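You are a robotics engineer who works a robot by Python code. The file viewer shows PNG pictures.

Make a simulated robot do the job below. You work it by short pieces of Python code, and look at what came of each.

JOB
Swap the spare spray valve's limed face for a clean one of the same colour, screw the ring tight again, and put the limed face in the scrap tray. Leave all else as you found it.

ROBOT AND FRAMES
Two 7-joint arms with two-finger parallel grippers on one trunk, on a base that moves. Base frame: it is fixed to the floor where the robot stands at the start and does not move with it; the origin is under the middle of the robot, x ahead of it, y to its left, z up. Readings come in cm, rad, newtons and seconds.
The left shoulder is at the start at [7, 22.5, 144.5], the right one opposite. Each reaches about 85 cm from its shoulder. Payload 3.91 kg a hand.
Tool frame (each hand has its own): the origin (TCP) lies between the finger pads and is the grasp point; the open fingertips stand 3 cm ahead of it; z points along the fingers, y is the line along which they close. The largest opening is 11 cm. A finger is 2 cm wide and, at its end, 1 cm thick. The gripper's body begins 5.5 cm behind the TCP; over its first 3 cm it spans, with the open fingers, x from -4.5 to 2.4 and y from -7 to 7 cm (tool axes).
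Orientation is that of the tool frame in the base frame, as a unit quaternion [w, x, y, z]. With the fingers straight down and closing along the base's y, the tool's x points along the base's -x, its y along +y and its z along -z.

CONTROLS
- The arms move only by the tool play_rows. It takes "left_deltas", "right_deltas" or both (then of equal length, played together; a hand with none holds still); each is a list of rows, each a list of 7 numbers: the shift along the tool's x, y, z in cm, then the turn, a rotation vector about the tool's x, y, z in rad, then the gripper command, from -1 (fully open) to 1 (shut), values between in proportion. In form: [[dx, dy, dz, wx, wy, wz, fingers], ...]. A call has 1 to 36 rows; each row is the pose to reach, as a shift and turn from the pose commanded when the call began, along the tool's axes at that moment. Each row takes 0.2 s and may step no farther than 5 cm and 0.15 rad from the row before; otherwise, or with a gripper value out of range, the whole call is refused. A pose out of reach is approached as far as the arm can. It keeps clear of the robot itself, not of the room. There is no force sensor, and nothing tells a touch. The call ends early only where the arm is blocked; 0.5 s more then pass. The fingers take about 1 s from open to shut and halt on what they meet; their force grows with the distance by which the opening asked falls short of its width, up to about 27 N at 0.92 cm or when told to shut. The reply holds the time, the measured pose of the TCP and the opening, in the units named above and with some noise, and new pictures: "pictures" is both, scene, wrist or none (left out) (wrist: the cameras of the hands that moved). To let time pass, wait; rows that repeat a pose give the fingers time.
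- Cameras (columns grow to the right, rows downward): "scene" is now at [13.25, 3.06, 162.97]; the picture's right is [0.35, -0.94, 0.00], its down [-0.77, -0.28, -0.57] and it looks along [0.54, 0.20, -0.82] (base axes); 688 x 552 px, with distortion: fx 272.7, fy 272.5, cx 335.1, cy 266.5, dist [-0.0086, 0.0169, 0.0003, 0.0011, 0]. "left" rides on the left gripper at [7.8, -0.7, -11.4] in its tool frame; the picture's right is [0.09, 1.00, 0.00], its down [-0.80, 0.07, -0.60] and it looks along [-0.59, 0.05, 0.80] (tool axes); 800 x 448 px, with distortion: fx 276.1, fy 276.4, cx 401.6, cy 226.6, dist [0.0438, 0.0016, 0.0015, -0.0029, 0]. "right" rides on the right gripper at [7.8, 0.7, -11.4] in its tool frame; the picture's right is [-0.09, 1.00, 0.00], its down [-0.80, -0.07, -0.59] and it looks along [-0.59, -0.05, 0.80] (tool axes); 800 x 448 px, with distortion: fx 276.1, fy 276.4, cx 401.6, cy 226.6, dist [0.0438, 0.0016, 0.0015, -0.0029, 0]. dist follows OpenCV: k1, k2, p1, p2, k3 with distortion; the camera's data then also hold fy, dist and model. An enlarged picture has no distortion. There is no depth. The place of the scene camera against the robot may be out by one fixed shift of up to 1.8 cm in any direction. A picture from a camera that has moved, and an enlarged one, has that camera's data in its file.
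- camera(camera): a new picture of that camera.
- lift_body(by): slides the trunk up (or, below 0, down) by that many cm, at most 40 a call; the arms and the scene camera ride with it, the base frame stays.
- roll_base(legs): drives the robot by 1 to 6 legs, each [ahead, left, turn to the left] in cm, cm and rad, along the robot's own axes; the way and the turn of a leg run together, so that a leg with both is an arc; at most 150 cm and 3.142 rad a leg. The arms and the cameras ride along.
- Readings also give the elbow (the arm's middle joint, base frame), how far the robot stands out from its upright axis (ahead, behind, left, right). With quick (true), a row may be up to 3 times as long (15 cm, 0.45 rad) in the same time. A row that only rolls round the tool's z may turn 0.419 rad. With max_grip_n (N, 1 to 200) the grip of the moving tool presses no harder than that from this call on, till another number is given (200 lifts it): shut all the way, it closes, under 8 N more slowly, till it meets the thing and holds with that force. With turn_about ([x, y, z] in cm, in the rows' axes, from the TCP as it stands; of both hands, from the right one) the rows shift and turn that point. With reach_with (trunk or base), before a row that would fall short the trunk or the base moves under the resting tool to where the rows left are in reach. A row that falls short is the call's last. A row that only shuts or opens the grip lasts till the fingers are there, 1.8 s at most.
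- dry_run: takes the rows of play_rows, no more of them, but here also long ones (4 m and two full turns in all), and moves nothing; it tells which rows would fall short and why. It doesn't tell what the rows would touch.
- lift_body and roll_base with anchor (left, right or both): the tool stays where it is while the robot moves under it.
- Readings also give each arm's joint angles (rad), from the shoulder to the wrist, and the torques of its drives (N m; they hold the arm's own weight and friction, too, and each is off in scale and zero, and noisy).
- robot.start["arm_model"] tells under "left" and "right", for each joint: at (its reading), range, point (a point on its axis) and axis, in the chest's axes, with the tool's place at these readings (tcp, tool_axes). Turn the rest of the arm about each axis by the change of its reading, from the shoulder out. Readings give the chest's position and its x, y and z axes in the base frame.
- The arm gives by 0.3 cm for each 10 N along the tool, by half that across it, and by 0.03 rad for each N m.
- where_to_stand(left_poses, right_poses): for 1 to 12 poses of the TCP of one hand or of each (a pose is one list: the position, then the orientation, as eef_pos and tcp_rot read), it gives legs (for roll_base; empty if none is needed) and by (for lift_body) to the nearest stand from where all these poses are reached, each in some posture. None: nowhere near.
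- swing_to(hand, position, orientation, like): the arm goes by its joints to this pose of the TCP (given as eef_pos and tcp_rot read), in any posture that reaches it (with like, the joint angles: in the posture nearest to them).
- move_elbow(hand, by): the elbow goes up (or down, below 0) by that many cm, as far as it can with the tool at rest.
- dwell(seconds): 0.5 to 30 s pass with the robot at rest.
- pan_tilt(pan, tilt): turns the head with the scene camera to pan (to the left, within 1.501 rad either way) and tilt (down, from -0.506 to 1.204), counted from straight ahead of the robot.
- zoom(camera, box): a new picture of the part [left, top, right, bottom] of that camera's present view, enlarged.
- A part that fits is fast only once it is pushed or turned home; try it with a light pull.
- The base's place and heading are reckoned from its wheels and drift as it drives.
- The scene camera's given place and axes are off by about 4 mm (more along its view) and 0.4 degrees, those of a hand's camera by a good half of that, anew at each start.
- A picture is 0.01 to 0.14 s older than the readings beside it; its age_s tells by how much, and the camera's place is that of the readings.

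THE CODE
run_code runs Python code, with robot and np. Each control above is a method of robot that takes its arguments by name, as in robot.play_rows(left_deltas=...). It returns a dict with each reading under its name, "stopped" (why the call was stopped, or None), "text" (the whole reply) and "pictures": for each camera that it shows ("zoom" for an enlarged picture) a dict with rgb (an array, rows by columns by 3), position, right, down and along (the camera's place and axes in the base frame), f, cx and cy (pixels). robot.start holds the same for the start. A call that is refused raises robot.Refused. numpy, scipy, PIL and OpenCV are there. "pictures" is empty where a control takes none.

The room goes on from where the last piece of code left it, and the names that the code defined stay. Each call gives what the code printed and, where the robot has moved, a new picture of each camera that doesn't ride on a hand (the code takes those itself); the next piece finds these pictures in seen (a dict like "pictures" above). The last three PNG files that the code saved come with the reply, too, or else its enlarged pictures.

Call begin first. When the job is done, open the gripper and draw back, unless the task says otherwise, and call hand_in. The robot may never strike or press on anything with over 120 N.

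Request:
begin()

```text
The code runs in /workdir/runs/start0.
clock: 0.0
left_eef_pos: [41.86, 36.44, 97.25]
left_tcp_rot: [0.0, 0.001, 1.0, -0.002]
left_grip_width: 11.0
left_joint angles: [-0.021, -0.012, 0.384, 1.707, -0.019, -1.681, -0.365]
left_joint torques: [6.66, 2.97, -0.18, 12.15, -0.12, -0.1, 0.18]
left_elbow: [8.18, 22.96, 114.26]
right_eef_pos: [37.54, -1.31, 101.53]
right_tcp_rot: [0.0, 0.0, 1.0, -0.001]
right_grip_width: 10.99
right_joint angles: [-0.019, 0.01, -0.607, 1.819, -0.009, -1.796, 0.616]
right_joint torques: [7.03, -5.1, -0.35, 7.82, -0.03, 0.02, -0.05]
right_elbow: [7.92, -21.67, 114.19]
trunk travel left (down, up): [-94.0, 0.0]
robot x, y, heading: [-0.14, -0.38, -0.0]
stands out: [46.7, 26.5, 43.4, 28.9]
chest position: [0.37, 0.2, 144.54]
chest axes: [[1.0, 0.0, -0.0026], [0.0, 1.0, -0.001], [0.0026, 0.001, 1.0]]
head pan, tilt: [0.354, 0.955]
at 0 s; pictures: scene
```

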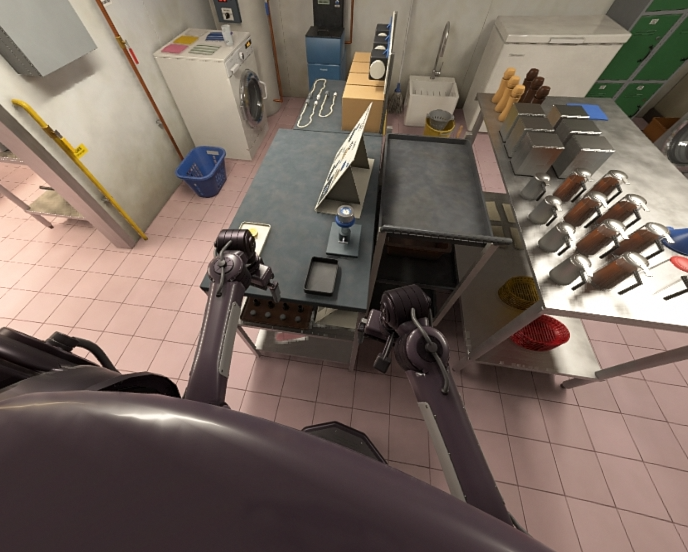

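```python
from PIL import Image
def save(p,name):
    Image.fromarray(p['rgb']).save(name)
print(robot.start.keys())
print(robot.start['arm_model'])
r=robot.zoom(camera='scene',box=[200,160,400,360]);save(r['pictures']['zoom'],'a.png')
r=robot.camera(camera='left');save(r['pictures']['left'],'b.png')
r=robot.camera(camera='right');save(r['pictures']['right'],'c.png')
print(r['text'])
```

```text
dict_keys(['stopped', 'text', 'clock', 'left_eef_pos', 'left_tcp_rot', 'left_grip_width', 'left_joint angles', 'left_joint torques', 'left_elbow', 'right_eef_pos', 'right_tcp_rot', 'right_grip_width', 'right_joint angles', 'right_joint torques', 'right_elbow', 'trunk travel left (down, up)', 'robot x, y, heading', 'stands out', 'chest position', 'chest axes', 'head pan, tilt', 'pictures', 'arm_model'])
{'left': {'at': [-0.02164, -0.01169, 0.3838, 1.70728, -0.01937, -1.68145, -0.3646], 'range': [[-1.15192, 2.96706], [-0.40143, 2.56563], [-2.56563, 2.56563], [0.03491, 2.51327], [-1.46608, 1.46608], [-2.00713, 2.00713], [-3.00197, 3.00197]], 'point': [[6.62, 15.36, 0.05], [6.62, 22.36, 0.06], [6.45, 22.26, -8.94], [7.91, 22.79, -29.98], [34.37, 33.48, -28.69], [41.33, 36.14, -27.83], [41.35, 36.14, -33.33]], 'axis': [[0.0, -1.0, -0.001], [0.9998, 0.0, -0.0189], [0.0189, 0.0106, 0.9998], [0.3746, -0.9272, 0.0028], [-0.1074, -0.0404, 0.9934], [0.3566, -0.9342, 0.0005], [-0.0043, -0.0011, 1.0]], 'slides': [False, False, False, False, False, False, False], 'tcp': [41.41, 36.16, -46.83], 'tool_axes': [[-1.0, -0.0001, -0.0043], [-0.0001, 1.0, 0.0011], [0.0043, 0.0011, -1.0]]}, 'right': {'at': [-0.01833, 0.01134, -0.60755, 1.81846, -0.00908, -1.79577, 0.61645], 'range': [[-1.15192, 2.96706], [-0.40143, 2.56563], [-2.56563, 2.56563], [0.03491, 2.51327], [-1.46608, 1.46608], [-2.00713, 2.00713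], [-3.00197, 3.00197]], 'point': [[6.62, -15.64, 0.02], [6.62, -22.64, 0.01], [6.48, -22.74, -8.98], [7.79, -21.81, -30.02], [30.95, -5.7, -25.5], [36.91, -1.48, -23.8], [36.93, -1.47, -29.3]], 'axis': [[0.0, -1.0, -0.001], [-0.9999, 0.0, 0.0157], [-0.0157, -0.0103, -0.9998], [0.571, -0.821, -0.0005], [0.186, 0.13, -0.9739], [0.5782, -0.8159, 0.0016], [0.0042, 0.0011, -1.0]], 'slides': [False, False, False, False, False, False, False], 'tcp': [36.99, -1.46, -42.8], 'tool_axes': [[-1.0, -0.0001, -0.0042], [-0.0001, 1.0, 0.001], [0.0042, 0.0011, -1.0]]}}
taken
at 0 s; pictures: a.png, b.png, c.png
```

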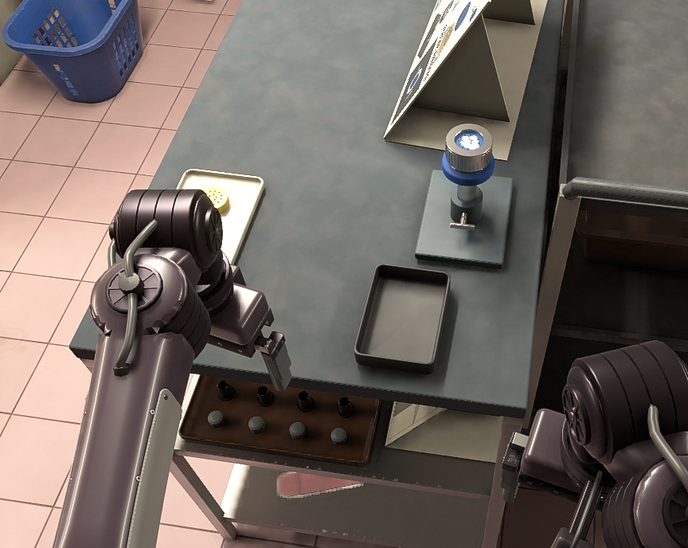

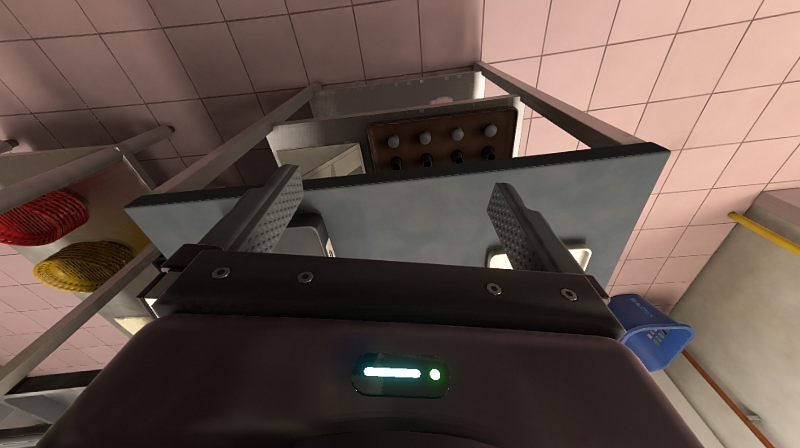

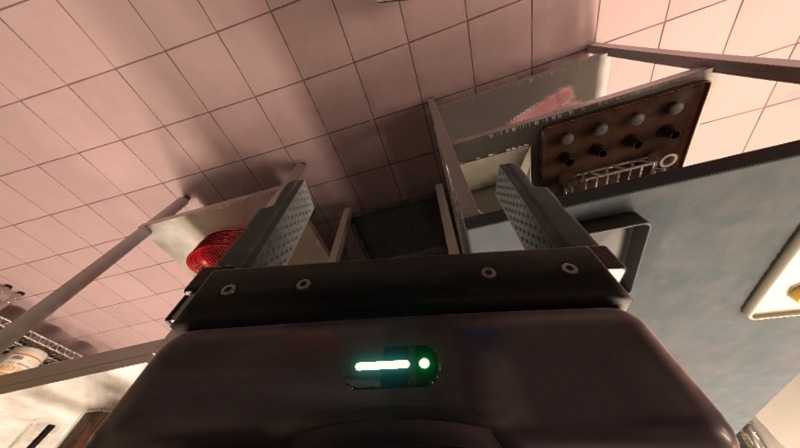

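```python
r=robot.zoom(camera='scene',box=[315,195,375,265]);save(r['pictures']['zoom'],'a.png')
print({k:v for k,v in r['pictures']['zoom'].items() if k!='rgb'})
r=robot.zoom(camera='scene',box=[295,95,405,220]);save(r['pictures']['zoom'],'b.png')
r=robot.zoom(camera='scene',box=[215,210,355,310]);save(r['pictures']['zoom'],'c.png')
print({k:v for k,v in robot.start['pictures']['scene'].items() if k!='rgb'})
```

```text
{'position': array([ 13.25,   3.06, 162.97]), 'right': array([ 0.3476, -0.9376,  0.    ]), 'down': array([-0.7672, -0.2844, -0.5749]), 'along': array([ 0.5391,  0.1999, -0.8182]), 'f': 2130.6, 'cx': 266.7, 'cy': 559.5, 'age_s': 0.028}
{'position': array([ 13.25,   3.06, 162.97]), 'right': array([ 0.3476, -0.9376,  0.    ]), 'down': array([-0.7672, -0.2844, -0.5749]), 'along': array([ 0.5391,  0.1999, -0.8182]), 'f': 272.7, 'cx': 335.1, 'cy': 266.5, 'fy': 272.5, 'dist': array([-0.0086,  0.0169,  0.0003,  0.0011,  0.    ]), 'model': 'radial', 'age_s': 0.028}
at 0 s; pictures: a.png, b.png, c.png
```

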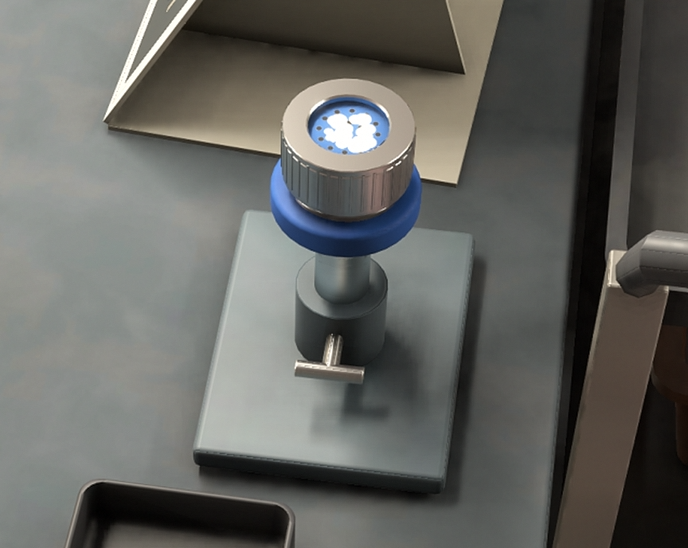

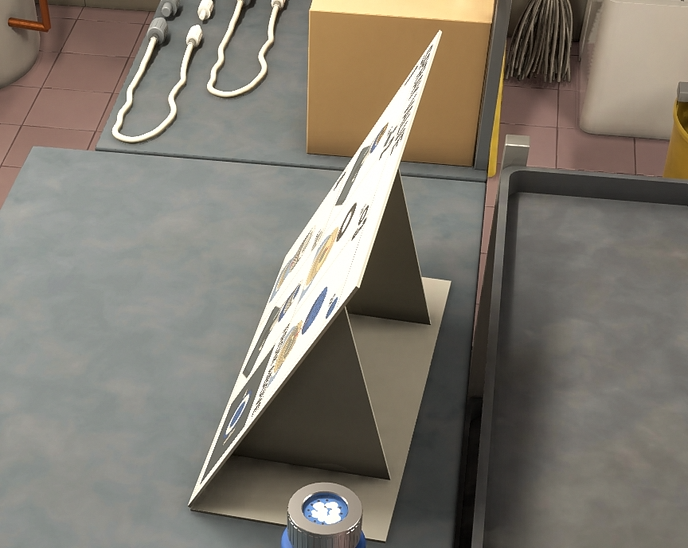

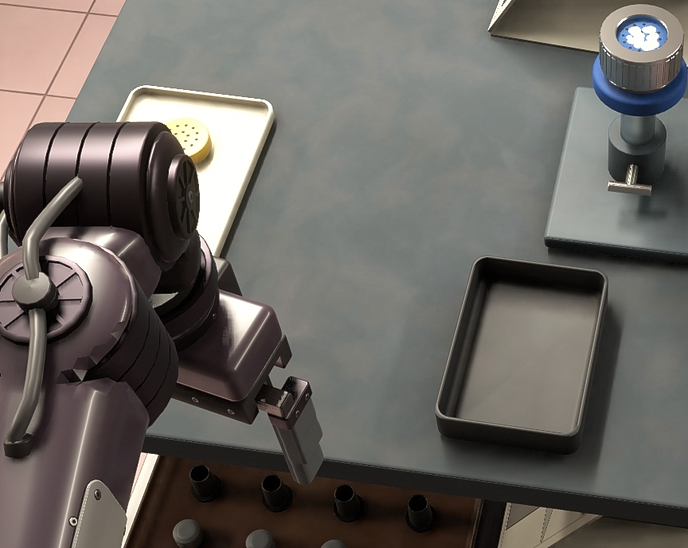

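```python
import cv2
from scipy.spatial.transform import Rotation as Rot
np.set_printoptions(precision=3,suppress=True)
def ray(p,u,v):
    f=p['f'];fy=p.get('fy',f)
    if 'dist' in p and p['dist'] is not None:
        K=np.array([[f,0,p['cx']],[0,fy,p['cy']],[0,0,1]])
        x,y=cv2.undistortPointsIter(np.array([[[u,v]]],float),K,np.array(p['dist'],float),None,None,(3,50,1e-9))[0,0]
    else: x,y=(u-p['cx'])/f,(v-p['cy'])/fy
    d=np.array(p['along'])+x*np.array(p['right'])+y*np.array(p['down'])
    return np.array(p['position'],float),d/np.linalg.norm(d)
def onz(p,u,v,z):
    o,d=ray(p,u,v);return o+d*(z-o[2])/d[2]
def tri(*obs):
    A=np.zeros((3,3));b=np.zeros(3);R=[ray(*o) for o in obs]
    for o,d in R:
        M=np.eye(3)-np.outer(d,d);A+=M;b+=M@o
    X=np.linalg.solve(A,b)
    return X,[round(float(np.linalg.norm(np.cross(X-o,d))),2) for o,d in R]
def proj(p,X):
    X=np.atleast_2d(np.array(X,float))-p['position']
    c=np.stack([X@p['right'],X@p['down'],X@p['along']],1)
    f=p['f'];fy=p.get('fy',f)
    K=np.array([[f,0,p['cx']],[0,fy,p['cy']],[0,0,1]])
    d=np.array(p['dist'],float) if p.get('dist') is not None else np.zeros(5)
    return cv2.projectPoints(c,np.zeros(3),np.zeros(3),K,d)[0][:,0]
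def q2R(q): return Rot.from_quat([q[1],q[2],q[3],q[0]]).as_matrix()
def R2q(R):
    q=Rot.from_matrix(R).as_quat();return [float(q[3]),float(q[0]),float(q[1]),float(q[2])]
S0=robot.camera(camera='scene')['pictures']['scene']
L0=robot.camera(camera='left')['pictures']['left']
rr=robot.camera(camera='right');R0=rr['pictures']['right']
print(rr.keys())
print(tri((S0,201,287),(L0,670,150)))
print(tri((S0,366,307),(L0,124,207)))
Z=robot.zoom(camera='scene',box=[200,160,400,360])['pictures']['zoom']
print(tri((Z,68,347),(L0,670,150)))
print(tri((Z,527,408),(L0,124,207)))
```

```text
dict_keys(['stopped', 'text', 'taken', 'pictures'])
(array([42.866, 64.565, 80.157]), [0.17, 0.17])
(array([53.797,  7.511, 82.923]), [0.54, 0.54])
(array([43.672, 67.207, 77.53 ]), [0.19, 0.19])
(array([53.75 ,  7.14 , 82.484]), [0.23, 0.23])
at 0 s; pictures: 011_zoom.png
```

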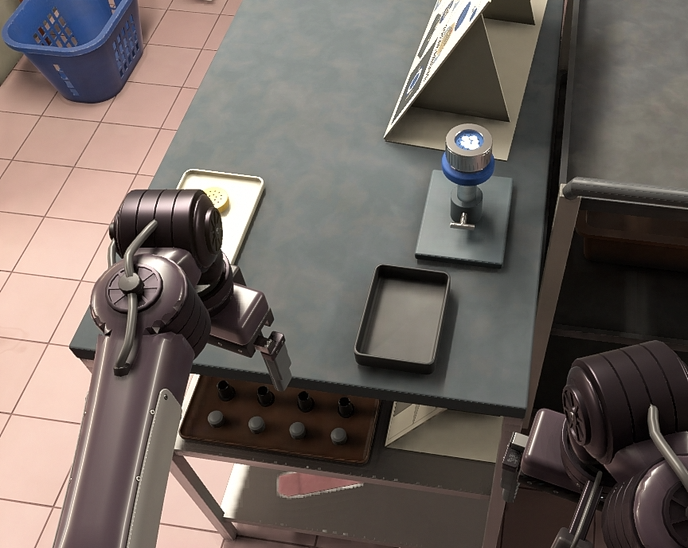

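```python
for n,(u,v,z) in dict(c1=(68,347,81),c2=(527,408,81),base=(465,212,83),scrap=(405,320,81),yellow=(215,197,82),pl1=(385,137,81),pl2=(508,160,81)).items():
    print(n,onz(Z,u,v,z))
for n,(u,v,z) in dict(farL=(279,129,81),farR=(382,134,81),pl_far=(350,166,81),basket=(200,192,0),wall=(140,243,0)).items():
    print(n,onz(S0,u,v,z))
r=robot.pan_tilt(pan=1.1,tilt=0.8);save(r['pictures']['scene'],'a.png')
r=robot.pan_tilt(pan=1.5,tilt=1.1);save(r['pictures']['scene'],'b.png')
r=robot.pan_tilt(pan=0.354,tilt=0.955)
print(r['text'])
```

```text
c1 [42.621 64.699 81.   ]
c2 [54.759  7.263 81.   ]
base [80.106 24.129 83.   ]
scrap [61.401 25.858 81.   ]
yellow [71.    59.526 82.   ]
pl1 [92.132 41.607 81.   ]
pl2 [94.033 21.946 81.   ]
farL [146.14   86.538  81.   ]
farR [161.301  30.043  81.   ]
pl_far [127.06   37.389  81.   ]
basket [155.514 186.54    0.   ]
wall [ 88.795 193.261   0.   ]
clock: 4.5
left_eef_pos: [41.87, 36.47, 97.25]
left_tcp_rot: [0.0, 0.001, 1.0, -0.002]
left_grip_width: 11.0
left_joint angles: [-0.019, -0.012, 0.386, 1.705, -0.019, -1.682, -0.367]
left_joint torques: [6.93, 3.07, 0.14, 11.88, -0.06, -0.11, 0.18]
left_elbow: [8.19, 23.07, 114.17]
right_eef_pos: [37.5, -1.31, 101.52]
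right_tcp_rot: [0.0, 0.0, 1.0, -0.001]
right_grip_width: 10.99
right_joint angles: [-0.019, 0.012, -0.609, 1.819, -0.009, -1.796, 0.618]
right_joint torques: [6.96, -5.33, -0.49, 7.64, 0.01, 0.0, -0.03]
right_elbow: [7.92, -21.67, 114.19]
trunk travel left (down, up): [-94.0, 0.0]
robot x, y, heading: [-0.14, -0.38, -0.0]
stands out: [46.8, 26.5, 43.4, 28.9]
chest position: [0.37, 0.2, 144.54]
chest axes: [[1.0, 0.0, -0.0026], [0.0, 1.0, -0.001], [0.0026, 0.001, 1.0]]
head pan, tilt: [0.354, 0.955]
at 5 s; pictures: scene, a.png, b.png
```

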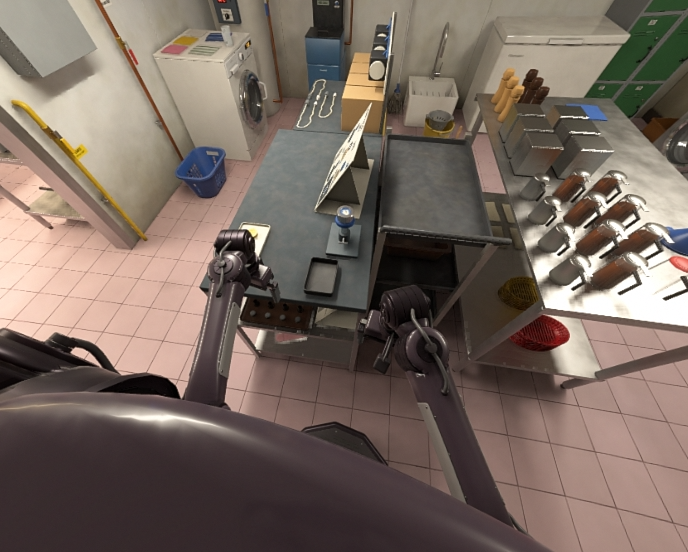

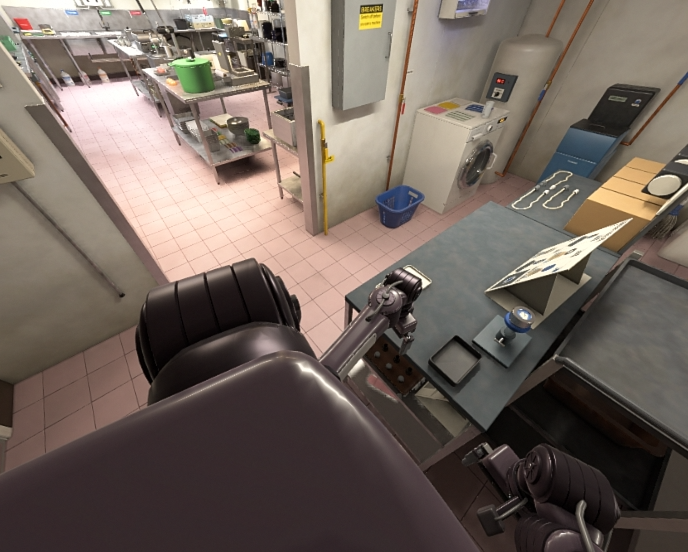

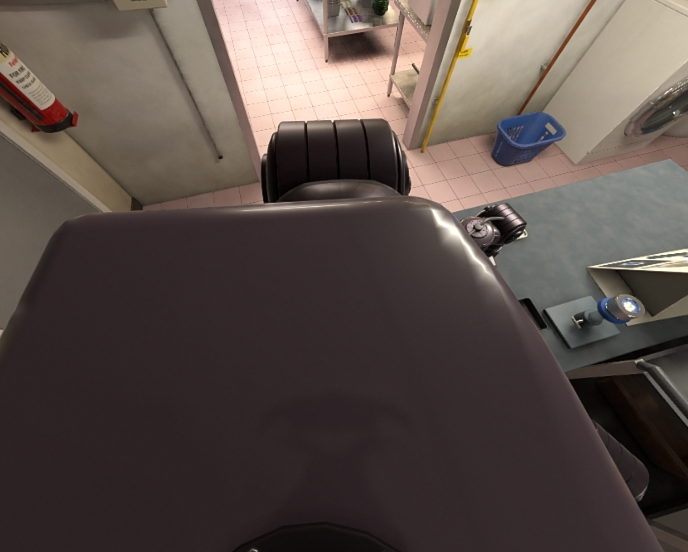

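```python
st=dict(r)
G={'left':-1.0,'right':-1.0}
def upd(r):
    global st
    if 'left_eef_pos' in r: st=r
    if r.get('stopped'): print('STOPPED',r['stopped'])
    return r
def pose(h): return np.array(st[h+'_eef_pos'],float),q2R(st[h+'_tcp_rot'])
def Rdown(yaw=0.0):
    return Rot.from_euler('z',yaw).as_matrix()@np.diag([-1.,1,-1])
def mkrows(p0,R0,p1,R1,g,v=3.0,w=0.12,n=None):
    dp=R0.T@(np.array(p1,float)-p0); rv=Rot.from_matrix(R0.T@R1).as_rotvec()
    if n is None: n=int(max(1,np.ceil(np.linalg.norm(dp)/v),np.ceil(np.linalg.norm(rv)/w)))
    return [[*map(float,dp*(i+1)/n),*map(float,rv*(i+1)/n),float(g)] for i in range(n)]
def play(h,rows,**k):
    return upd(robot.play_rows(**{h+'_deltas':rows},**k))
def move(h,p=None,R=None,g=None,v=3.0,w=0.12,**k):
    p0,R0=pose(h)
    if p is None:p=p0
    if R is None:R=R0
    if g is not None:G[h]=g
    rows=mkrows(p0,R0,p,R,G[h],v,w)
    if len(rows)>36:
        play(h,rows[:36],**k); 
        if st['stopped']: return st
        return move(h,p,R,g,v,w,**k)
    r=play(h,rows,**k)
    p1,R1=pose(h)
    e=np.linalg.norm(p1-p);a=np.linalg.norm(Rot.from_matrix(R1.T@R).as_rotvec())
    if e>0.4 or a>0.03: print('move err',p1-p,a)
    return r
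def show(h):
    print(h,'pos',st[h+'_eef_pos'],'q',st[h+'_tcp_rot'],'w',st[h+'_grip_width'],'J',st[h+'_joint angles'],'T',st[h+'_joint torques'])
move('left',[36,38,115]);move('right',[36,-18,115])
r=upd(robot.roll_base(legs=[[-5,60,0],[5,55,0],[45,5,0],[0,0,-1.1]]))
print(r['text'])
r=upd(robot.pan_tilt(pan=0.1,tilt=0.7))
```

```text
move err [  3.96  -1.27 -11.57] 0.0
move err [ 0.78  9.6  -7.88] 0.0
clock: 21.0
left_eef_pos: [96.07, 103.99, 103.54]
left_tcp_rot: [-0.001, 0.523, 0.852, 0.0]
left_grip_width: 11.0
left_joint angles: [-0.077, 0.201, 0.154, 1.873, 0.7, -1.901, -0.813]
left_joint torques: [6.33, 3.79, 1.39, 11.24, -0.09, -0.1, 0.15]
left_elbow: [73.51, 129.63, 115.08]
right_eef_pos: [54.29, 86.19, 106.96]
right_tcp_rot: [-0.001, 0.523, 0.852, -0.001]
right_grip_width: 10.99
right_joint angles: [-0.154, -0.105, -0.293, 2.065, -0.377, -1.972, 0.625]
right_joint torques: [6.35, -3.52, -1.49, 7.21, 0.01, -0.05, -0.01]
right_elbow: [30.05, 110.33, 114.74]
trunk travel left (down, up): [-94.0, 0.0]
robot x, y, heading: [45.07, 122.52, -1.1]
stands out: [45.1, 26.5, 43.9, 28.4]
chest position: [45.37, 122.57, 144.31]
chest axes: [[0.4539, -0.8911, -0.0024], [0.8911, 0.4539, -0.0012], [0.0021, -0.0016, 1.0]]
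head pan, tilt: [0.354, 0.955]
at 22 s; pictures: scene
```

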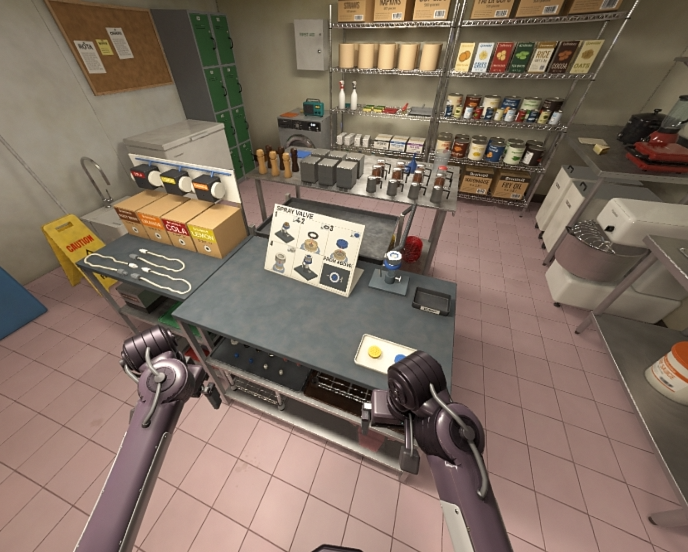

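```python
S1=r['pictures']['scene']
ZP=robot.zoom(camera='scene',box=[255,195,375,300])['pictures']['zoom'];save(ZP,'a.png')
ZV=robot.zoom(camera='scene',box=[360,235,460,320])['pictures']['zoom'];save(ZV,'b.png')
ZT=robot.zoom(camera='scene',box=[345,320,445,400])['pictures']['zoom'];save(ZT,'c.png')
```

```text
at 22 s; pictures: a.png, b.png, c.png
```

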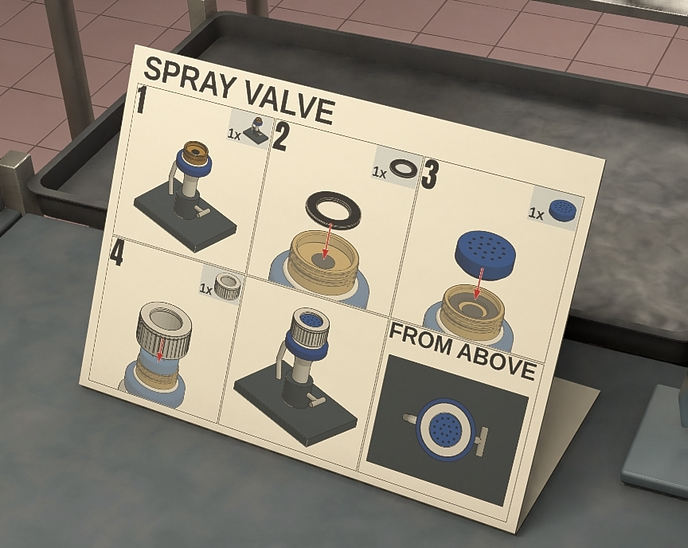

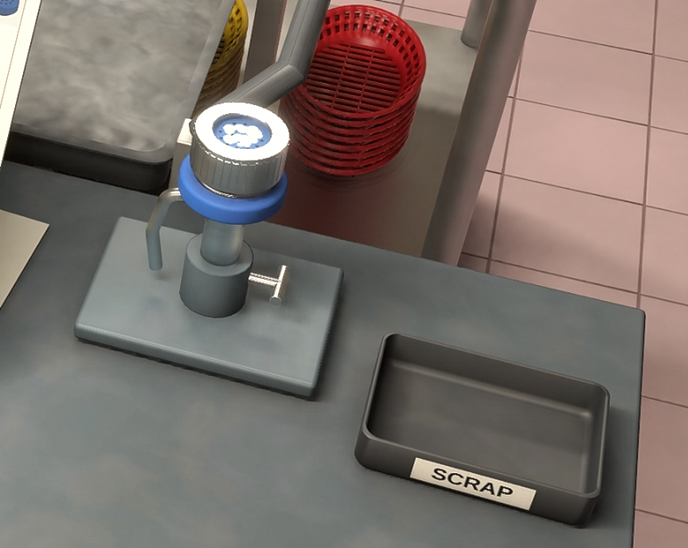

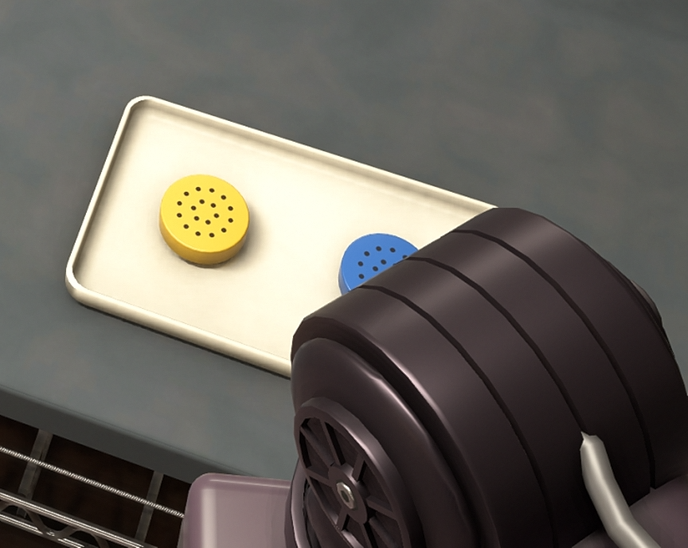

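```python
save(robot.zoom(camera='scene',box=[292,212,362,268])['pictures']['zoom'],'a.png')
save(robot.zoom(camera='scene',box=[265,235,355,300])['pictures']['zoom'],'b.png')
p,R=pose('right');h=-1.1
move('right',p+np.array([np.sin(h),-np.cos(h),0])*18+[0,0,-3])
ZT=robot.zoom(camera='scene',box=[345,320,445,400])['pictures']['zoom'];save(ZT,'c.png')
```

```text
move err [15.512  8.135  3.22 ] 0.0
at 23 s; pictures: scene, a.png, b.png, c.png
```

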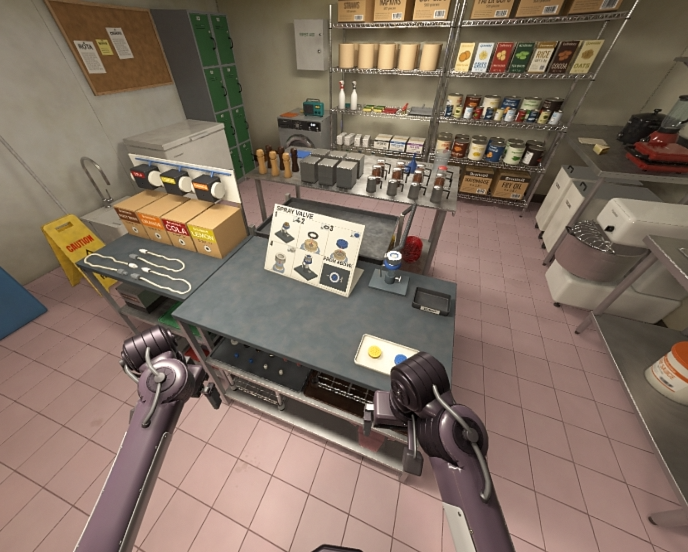

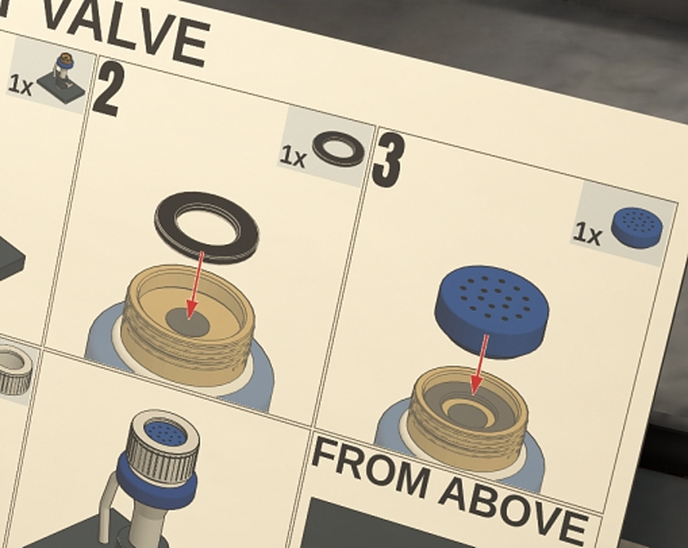

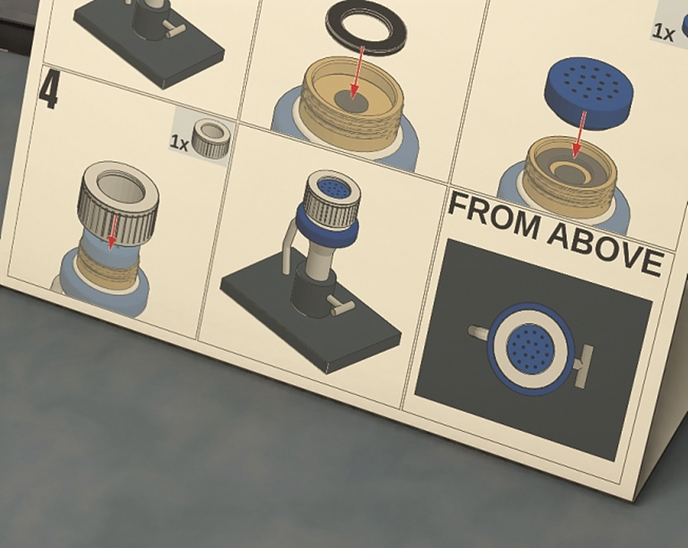

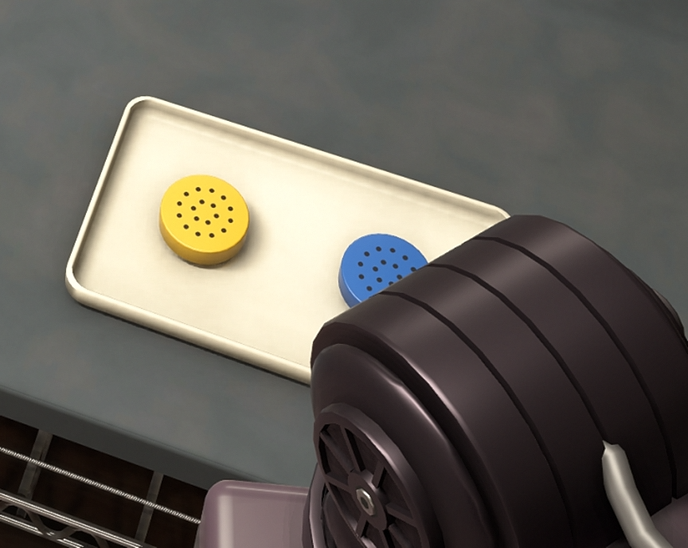

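```python
print(st['text'])
p,R=pose('right')
rows=mkrows(p,R,p+[0,0,-6],R,-1)
print(robot.dry_run(right_deltas=rows)['text'])
```

```text
clock: 23.1
left_eef_pos: [96.06, 103.98, 103.54]
left_tcp_rot: [-0.001, 0.523, 0.852, 0.0]
left_grip_width: 11.0
left_joint angles: [-0.077, 0.201, 0.154, 1.873, 0.7, -1.901, -0.813]
left_joint torques: [6.08, 4.29, 1.3, 11.45, -0.1, -0.1, 0.2]
left_elbow: [73.51, 129.63, 115.08]
right_eef_pos: [53.75, 86.14, 107.17]
right_tcp_rot: [-0.001, 0.523, 0.852, -0.001]
right_grip_width: 10.99
right_joint angles: [-0.162, -0.105, -0.281, 2.073, -0.377, -1.972, 0.614]
right_joint torques: [5.41, -3.49, -1.33, 7.7, -0.03, -0.01, -0.09]
right_elbow: [29.86, 110.49, 114.79]
right hand out of reach, approached as far as the arm can: row 1 (row 1: the arm would meet the robot's body; short by 2.4 cm and 0.0 rad)
right joints allow a turn about the tool's z of: [2.793, 0.0]
trunk travel left (down, up): [-94.0, 0.0]
robot x, y, heading: [45.07, 122.52, -1.1]
stands out: [45.1, 26.5, 43.9, 28.4]
chest position: [45.36, 122.55, 144.31]
chest axes: [[0.4541, -0.8909, -0.0025], [0.8909, 0.4541, -0.001], [0.002, -0.0017, 1.0]]
head pan, tilt: [0.099, 0.7]
every row is in reach
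at 23 s; pictures: scene
```

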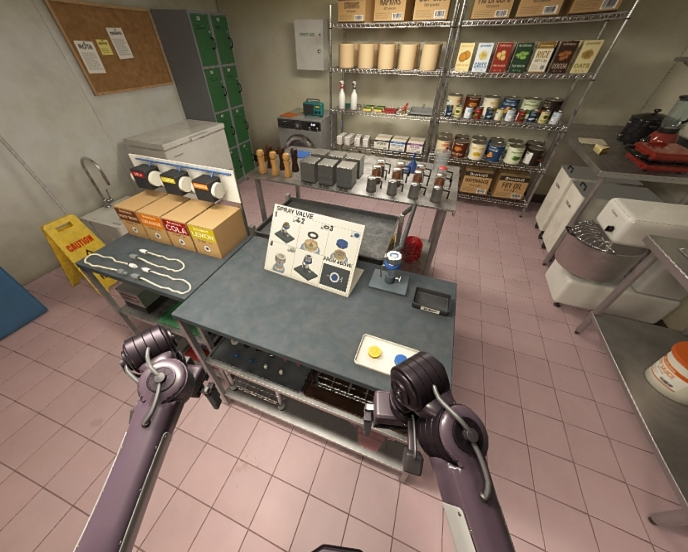

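```python
r=upd(robot.move_elbow(hand='right',by=4));show('right');print(st['right_elbow'])
r=upd(robot.move_elbow(hand='left',by=3));show('left');print(st['left_elbow'])
AM=robot.start['arm_model']
def fk(h,q,allp=False):
    m=AM[h];T=np.eye(4);pts=[]
    for i in range(7):
        a=np.array(m['axis'][i]);a/=np.linalg.norm(a);P=np.array(m['point'][i])
        pts.append((T@[*P,1])[:3])
        Ri=Rot.from_rotvec(a*(q[i]-m['at'][i])).as_matrix()
        Ti=np.eye(4);Ti[:3,:3]=Ri;Ti[:3,3]=P-Ri@P
        T=T@Ti
    p=(T@[*m['tcp'],1])[:3];R=T[:3,:3]@np.array(m['tool_axes']).T
    C=np.array(st['chest axes']).T;c=np.array(st['chest position'])
    if allp: return c+C@p,C@R,[c+C@x for x in pts]
    return c+C@p,C@R
for h in('left','right'):print(fk(h,st[h+'_joint angles'])[0],st[h+'_eef_pos'])
ZV0=dict(position=np.array([13.25,3.06,162.97]),right=Z['right'],down=Z['down'],along=Z['along'],f=2130.6,cx=266.7,cy=559.5)
print('ring top',tri((ZV0,348,124),(ZV,242,130)))
print('plate corner near-left top',tri((ZV0,194,451),(ZV,315,389)))
print('plate corner far-left top',tri((ZV0,245,211),(ZV,75,326)))
print('plate corner near-right top',tri((ZV0,444,480),(ZV,343,269)))
print('blue',onz(ZT,384,268,82.5),'yellow',onz(ZT,205,212,82.5))
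```

```text
right pos [53.75, 86.13, 107.17] q [-0.001, 0.523, 0.852, -0.001] w 10.99 J [-0.162, -0.103, -0.281, 2.073, -0.377, -1.972, 0.614] T [6.3, -3.86, -1.64, 7.33, -0.01, 0.01, -0.04]
[29.86, 110.49, 114.79]
left pos [96.11, 103.98, 103.53] q [-0.001, 0.523, 0.852, 0.0] w 11.0 J [-0.065, 0.276, 0.072, 1.85, 0.902, -1.93, -0.925] T [6.73, 3.87, 1.88, 11.04, -0.2, -0.16, 0.15]
[75.77, 130.44, 115.35]
[ 95.838 104.211 103.55 ] [96.11, 103.98, 103.53]
[ 53.658  86.295 107.067] [53.8, 86.13, 107.2]
ring top (array([79.67 , 23.782, 97.597]), [0.19, 0.19])
plate corner near-left top (array([70.67 , 27.968, 83.156]), [0.11, 0.11])
plate corner far-left top (array([86.255, 31.242, 83.205]), [0.15, 0.15])
plate corner near-right top (array([73.209, 16.276, 83.23 ]), [0.21, 0.21])
blue [61.192 55.94  82.5  ] yellow [69.966 57.881 82.5  ]
at 24 s; pictures: scene
```

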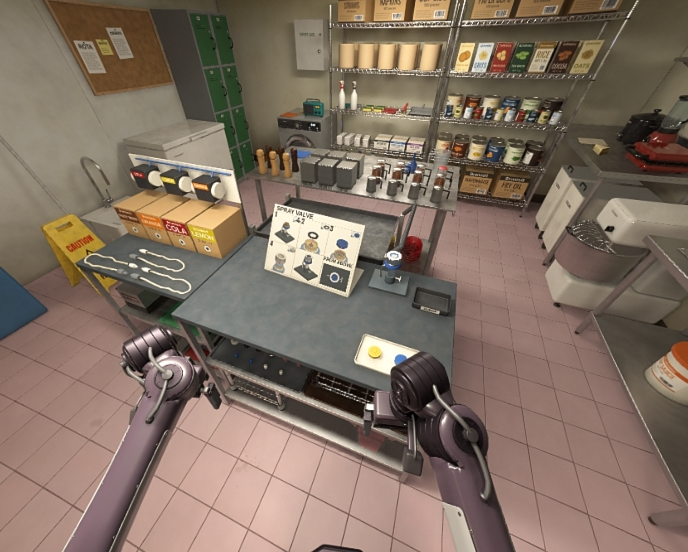

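```python
print('placard top near',tri((ZP,606,159),(S0,352,160)))
def legs_to(wps):
    x,y,h=st['robot x, y, heading'];L=[]
    for (X,Y,H) in wps:
        if H is not None and abs(H-h)>1e-6:
            L.append([0,0,float(H-h)]);h=H
        d=np.array([X-x,Y-y])
        if np.linalg.norm(d)>0.1:
            L.append([float(d@[np.cos(h),np.sin(h)]),float(d@[-np.sin(h),np.cos(h)]),0]);x,y=X,Y
    return L
L=legs_to([(0,118,None),(-5,60,0.207),(0,2,None)]);print(L)
r=upd(robot.roll_base(legs=L));print(r['robot x, y, heading'])
r=upd(robot.pan_tilt(pan=0.15,tilt=0.95))
```

```text
placard top near (array([ 92.382,  26.269, 108.618]), [0.16, 0.16])
[[-16.415319925173087, -42.216970186812496, 0], [0, 0, 1.3070000000000002], [-16.813702120933684, -55.73418538911742, 0], [-7.027183197435662, -57.78943412345961, 0]]
[-7.13, 0.97, 0.137]
at 38 s; pictures: scene
```

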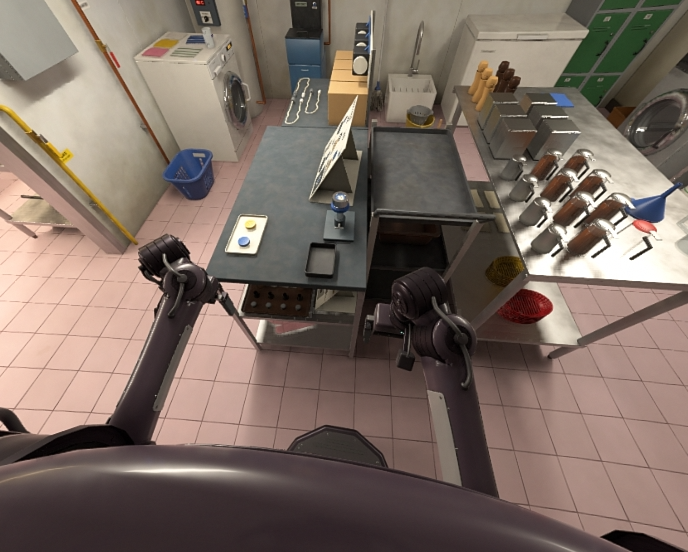

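```python
S2=r['pictures']['scene']
print(onz(S2,340,198,97.6),onz(S2,205,277,81.5),onz(S2,362,287,81.5),onz(S2,328,426,25),onz(S2,328,426,35))
L=legs_to([(18,5,0.207)]);print(L)
r=upd(robot.roll_base(legs=L));print(r['text'])
S3=r['pictures']['scene']
```

```text
[80.151 24.397 97.6  ] [43.902 64.054 81.5  ] [55.91   9.216 81.5  ] [16.942 10.649 25.   ] [16.14  10.179 35.   ]
[[0, 0, 0.06999999999999998], [25.42795304089345, -1.1915133864617142, 0]]
clock: 40.3
left_eef_pos: [49.53, 49.58, 103.7]
left_tcp_rot: [0.0, -0.106, 0.994, -0.001]
left_grip_width: 11.0
left_joint angles: [-0.068, 0.276, 0.075, 1.852, 0.899, -1.932, -0.923]
left_joint torques: [6.98, 3.92, 1.38, 10.69, -0.28, -0.06, 0.21]
left_elbow: [19.15, 36.78, 115.68]
right_eef_pos: [56.0, 4.43, 107.34]
right_tcp_rot: [0.0, -0.106, 0.994, -0.001]
right_grip_width: 10.99
right_joint angles: [-0.164, -0.103, -0.283, 2.077, -0.377, -1.972, 0.614]
right_joint torques: [6.26, -4.33, -1.32, 7.27, 0.14, 0.14, -0.08]
right_elbow: [26.77, -12.3, 114.75]
trunk travel left (down, up): [-94.0, 0.0]
robot x, y, heading: [18.56, 5.08, 0.214]
stands out: [44.7, 26.5, 43.9, 28.3]
chest position: [18.62, 5.53, 144.41]
chest axes: [[0.9773, 0.2117, -0.0002], [-0.2117, 0.9773, -0.0013], [-0.0001, 0.0013, 1.0]]
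head pan, tilt: [0.15, 0.948]
at 40 s; pictures: scene
```

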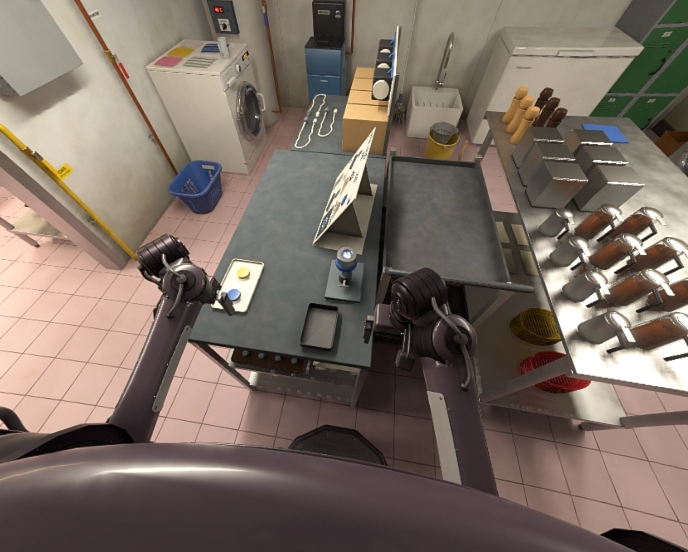

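```python
ZZ=robot.zoom(camera='scene',box=[315,235,380,310])['pictures']['zoom'];save(ZZ,'a.png')
H=0.214
move('left',[60,48,108],Rdown(H));show('left')
r=upd(robot.lift_body(by=-9));show('left');show('right')
def dry(h,wps,g=-1):
    p0,R0=pose(h);rows=[]
    for p,R in wps:
        rows.append([*map(float,R0.T@(np.array(p,float)-p0)),*map(float,Rot.from_matrix(R0.T@R).as_rotvec()),g])
    print(robot.dry_run(**{h+'_deltas':rows})['text'])
dry('left',[([66,44,106],Rdown(H)),([80,24.4,106],Rdown(H)),([80,24.4,95],Rdown(H)),([80,24.4,95],Rdown(H+2)),([80,24.4,95],Rdown(H)),([80,24.4,95],Rdown(H-2))])
```

```text
move err [-10.38   1.71  -4.36] 0.0032134620247827534
left pos [49.62, 49.71, 103.64] q [-0.001, -0.106, 0.994, -0.001] w 11.0 J [-0.068, 0.279, 0.07, 1.855, 0.899, -1.937, -0.918] T [6.85, 4.25, 1.63, 10.76, -0.19, -0.06, 0.15]
left pos [49.76, 49.56, 94.77] q [-0.001, -0.106, 0.994, -0.001] w 11.0 J [-0.068, 0.278, 0.068, 1.855, 0.899, -1.934, -0.916] T [6.27, 4.29, 1.83, 10.66, 0.02, -0.04, 0.14]
right pos [56.43, 4.29, 98.09] q [-0.001, -0.107, 0.994, -0.001] w 10.99 J [-0.164, -0.103, -0.281, 2.075, -0.379, -1.969, 0.614] T [5.41, -3.22, -1.19, 7.11, -0.04, 0.13, -0.02]
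left hand would fall short: row 1, 2, 3, 4, 5, 6 (row 1: the arm would meet the robot's body; short by 20.4 cm and 0.0 rad; another posture of the arm reaches the last pose; with reach_with the robot looks for a place from which the rows are in reach)
at 43 s; pictures: scene, a.png
```

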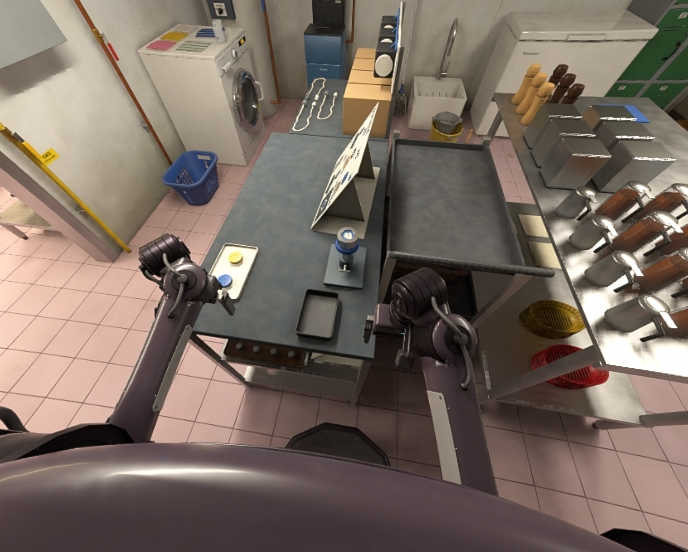

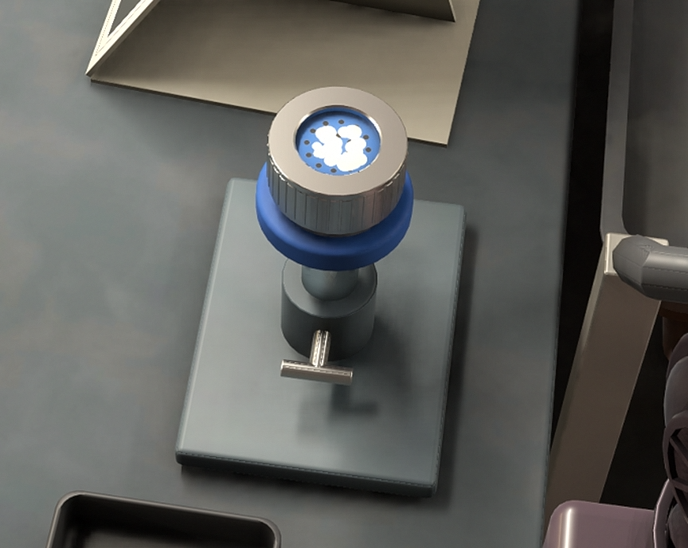

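```python
from scipy.optimize import least_squares
def ik(h,p,R,q0,dz=0,dxy=(0,0),wq=None,qref=None):
    rg=np.array(AM[h]['range']);q0=np.clip(q0,rg[:,0]+0.02,rg[:,1]-0.02)
    p=np.array(p,float)-[dxy[0],dxy[1],dz]
    qr=np.array(q0 if qref is None else qref);w=np.ones(7)*0.02 if wq is None else np.array(wq)
    def f(q):
        a,b=fk(h,q);return np.r_[(a-p),20*Rot.from_matrix(b.T@R).as_rotvec(),w*(q-qr)]
    s=least_squares(f,q0,bounds=(rg[:,0]+0.01,rg[:,1]-0.01))
    return s.x,np.linalg.norm(s.fun[:6])
for dz in(0,4,9):
  for dxy in((0,0),(4,1)):
    for z in(106,95.5):
        q,e=ik('left',[80,24.4,z],Rdown(H),[0.8,0.3,-0.3,0.9,0,-1.6,0],dz,dxy)
        print(dz,dxy,z,q,round(e,2))
    q,e=ik('left',[61.5,56,84],Rdown(H),[0.8,0.3,-0.3,0.9,0,-1.6,0],dz,dxy);print('   face',q,round(e,2))
dry('left',[([56,51,93],Rdown(H)),([66,48,95],Rdown(H)),([72,40,106],Rdown(H)),([80,24.4,106],Rdown(H)),([80,24.4,95],Rdown(H)),([80,24.4,95],Rdown(H+2)),([80,24.4,95],Rdown(H)),([80,24.4,95],Rdown(H-2))])
```

```text
0 (0, 0) 106 [ 0.853 -0.213 -0.235  0.953  0.159 -1.828  0.161] 0.0
0 (0, 0) 95.5 [ 0.813 -0.222 -0.203  0.721  0.107 -1.558  0.193] 0.0
   face [ 0.371  0.169  0.354  1.059 -0.194 -1.463 -0.197] 0.0
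0 (4, 1) 106 [ 0.703 -0.178 -0.308  1.206  0.193 -1.931  0.168] 0.0
0 (4, 1) 95.5 [ 0.623 -0.188 -0.28   1.024  0.153 -1.672  0.184] 0.0
   face [ 0.23   0.115  0.413  1.256 -0.183 -1.512 -0.244] 0.0
4 (0, 0) 106 [ 0.822 -0.215 -0.226  0.889  0.143 -1.734  0.17 ] 0.0
4 (0, 0) 95.5 [ 0.849 -0.229 -0.182  0.55   0.078 -1.421  0.215] 0.0
   face [ 0.405  0.205  0.313  0.884 -0.234 -1.326 -0.14 ] 0.0
4 (4, 1) 106 [ 0.661 -0.18  -0.301  1.153  0.181 -1.838  0.172] 0.0
4 (4, 1) 95.5 [ 0.622 -0.196 -0.263  0.911  0.13  -1.56   0.197] 0.0
   face [ 0.248  0.151  0.385  1.105 -0.235 -1.387 -0.178] 0.0
9 (0, 0) 106 [ 0.81  -0.22  -0.209  0.769  0.116 -1.602  0.186] 0.0
9 (0, 0) 95.5 [ 1.015 -0.245 -0.149  0.122  0.    -1.142  0.287] 0.45
   face [ 0.515  0.256  0.223  0.561 -0.24  -1.111 -0.105] 0.0
9 (4, 1) 106 [ 0.628 -0.186 -0.286  1.059  0.161 -1.712  0.181] 0.0
9 (4, 1) 95.5 [ 0.658 -0.209 -0.236  0.713  0.097 -1.398  0.218] 0.0
   face [ 0.307  0.21   0.311  0.861 -0.276 -1.206 -0.102] 0.0
left hand would fall short: row 3, 4, 5, 6, 7, 8 (row 3: the arm would meet the robot's body; short by 13.7 cm and 0.0 rad; another posture of the arm reaches the last pose; with reach_with the robot looks for a place from which the rows are in reach)
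at 43 s; pictures: scene
```

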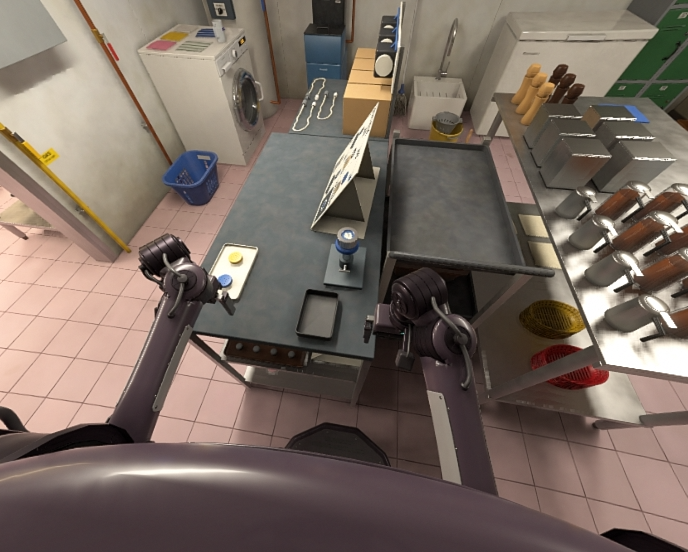

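```python
upd(robot.lift_body(by=5));r=upd(robot.roll_base(legs=[[2,0,0]]));print(st['robot x, y, heading'],st['chest position']);show('left')
H=st['robot x, y, heading'][2]
dry('left',[([58,51,97],Rdown(H)),([72,50,100],Rdown(H)),([78,44,105],Rdown(H)),([80,24.4,105],Rdown(H)),([80,24.4,95],Rdown(H)),([80,24.4,95],Rdown(H+2)),([80,24.4,95],Rdown(H)),([80,24.4,95],Rdown(H-2))])
```

```text
STOPPED the arm was blocked (arm near the robot's body); the commanded pose is now the measured one
[20.5, 5.52, 0.209] [21.24, 5.92, 136.69]
left pos [52.05, 50.03, 95.71] q [-0.002, -0.107, 0.994, -0.001] w 11.0 J [-0.066, 0.278, 0.068, 1.854, 0.895, -1.934, -0.915] T [5.98, 4.83, 1.67, 11.43, 0.05, -0.18, 0.19]
left hand would fall short: row 1, 2, 3, 4, 5, 6, 7, 8 (row 1: the arm would meet the robot's body; short by 5.5 cm and 0.0 rad; another posture of the arm reaches the last pose; with reach_with the robot looks for a place from which the rows are in reach)
at 46 s; pictures: scene
```

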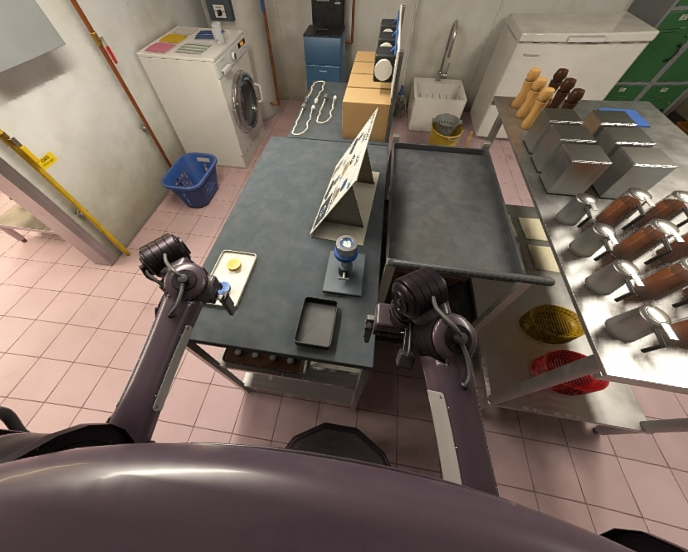

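```python
def Rt(yaw,tilt,roll=0):
    # fingers tilted forward (toward heading yaw) by tilt, then rolled about own z
    return Rot.from_euler('z',yaw).as_matrix()@Rot.from_euler('y',-tilt).as_matrix()@np.diag([-1.,1,-1])@Rot.from_euler('z',roll).as_matrix()
p,R=pose('left');move('left',p+[7,1.5,1],Rt(H,0.35));show('left')
p,R=pose('right');move('right',p+[4,0,1.5],Rt(H,0.35));show('right')
upd(robot.lift_body(by=140.4-st['chest position'][2]));print(st['chest position'])
dry('left',[([72,50,104],Rt(H,0.35)),([78,44,105],Rdown(H)),([80,24.4,105],Rdown(H)),([80,24.4,95],Rdown(H)),([80,24.4,95],Rdown(H+2)),([80,24.4,95],Rdown(H)),([80,24.4,95],Rdown(H-2))])
```

```text
left pos [58.96, 51.32, 96.91] q [0.174, -0.102, 0.979, 0.019] w 11.0 J [0.096, -0.106, 0.326, 1.836, 0.88, -1.55, -1.227] T [7.67, 2.47, -0.84, 11.95, -0.49, 0.06, 0.2]
right pos [62.42, 4.63, 100.56] q [0.172, -0.104, 0.979, 0.018] w 10.99 J [-0.136, 0.173, -0.384, 2.164, -0.405, -1.658, 0.824] T [5.57, -1.87, 0.84, 7.87, 0.28, 0.29, -0.08]
[21.07, 5.81, 140.31]
every row is in reach
at 49 s; pictures: scene
```

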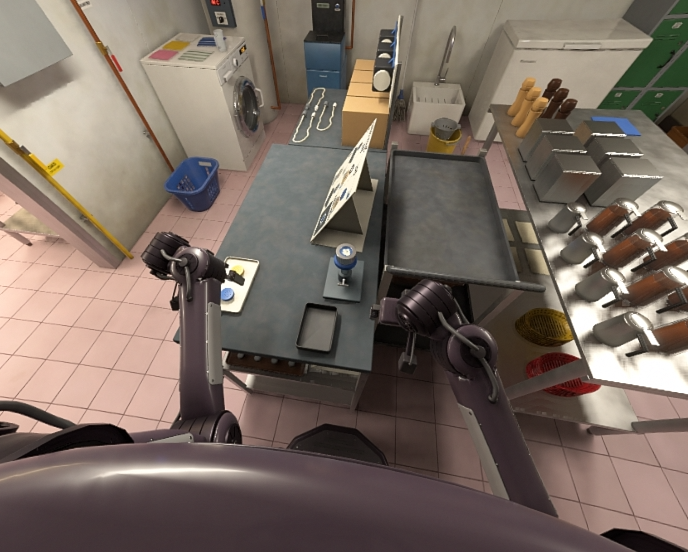

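```python
def cam(h,name=None):
    p=robot.camera(camera=h)['pictures'][h]
    if name: save(p,name)
    return p
def zoom(h,box,name=None):
    p=robot.zoom(camera=h,box=[float(b) for b in box])['pictures']['zoom']
    if name: save(p,name)
    return p
def zoomat(h,X,half,name=None):
    p=cam(h);u,v=proj(p,X)[0];Hh,W=p['rgb'].shape[:2]
    hx=half;hy=half*Hh/W
    u=np.clip(u,hx,W-hx);v=np.clip(v,hy,Hh-hy)
    return zoom(h,[u-hx,v-hy,u+hx,v+hy],name)
move('left',[72,50,104],Rt(H,0.35));move('left',[78,42,105],Rdown(H));move('left',[79.5,24.4,105],Rdown(H));show('left')
A=cam('left','a.png')
Az=zoomat('left',[80,24.4,97],90,'b.png')
```

```text
move err [-0.17 -0.33  0.49] 0.0061624478016566375
STOPPED stopped in row 2 (left hand): the arm was blocked (arm near the robot's body); the commanded pose is now the measured one
move err [-1.77 17.31  0.45] 0.007346342264332091
left pos [77.73, 41.71, 105.45] q [0.002, -0.102, 0.995, 0.002] w 11.0 J [0.813, 0.026, -0.276, 0.908, 1.058, -1.815, -0.878] T [15.41, 0.12, 0.71, 10.86, -0.17, -0.06, 0.17]
at 54 s; pictures: scene, a.png, b.png
```

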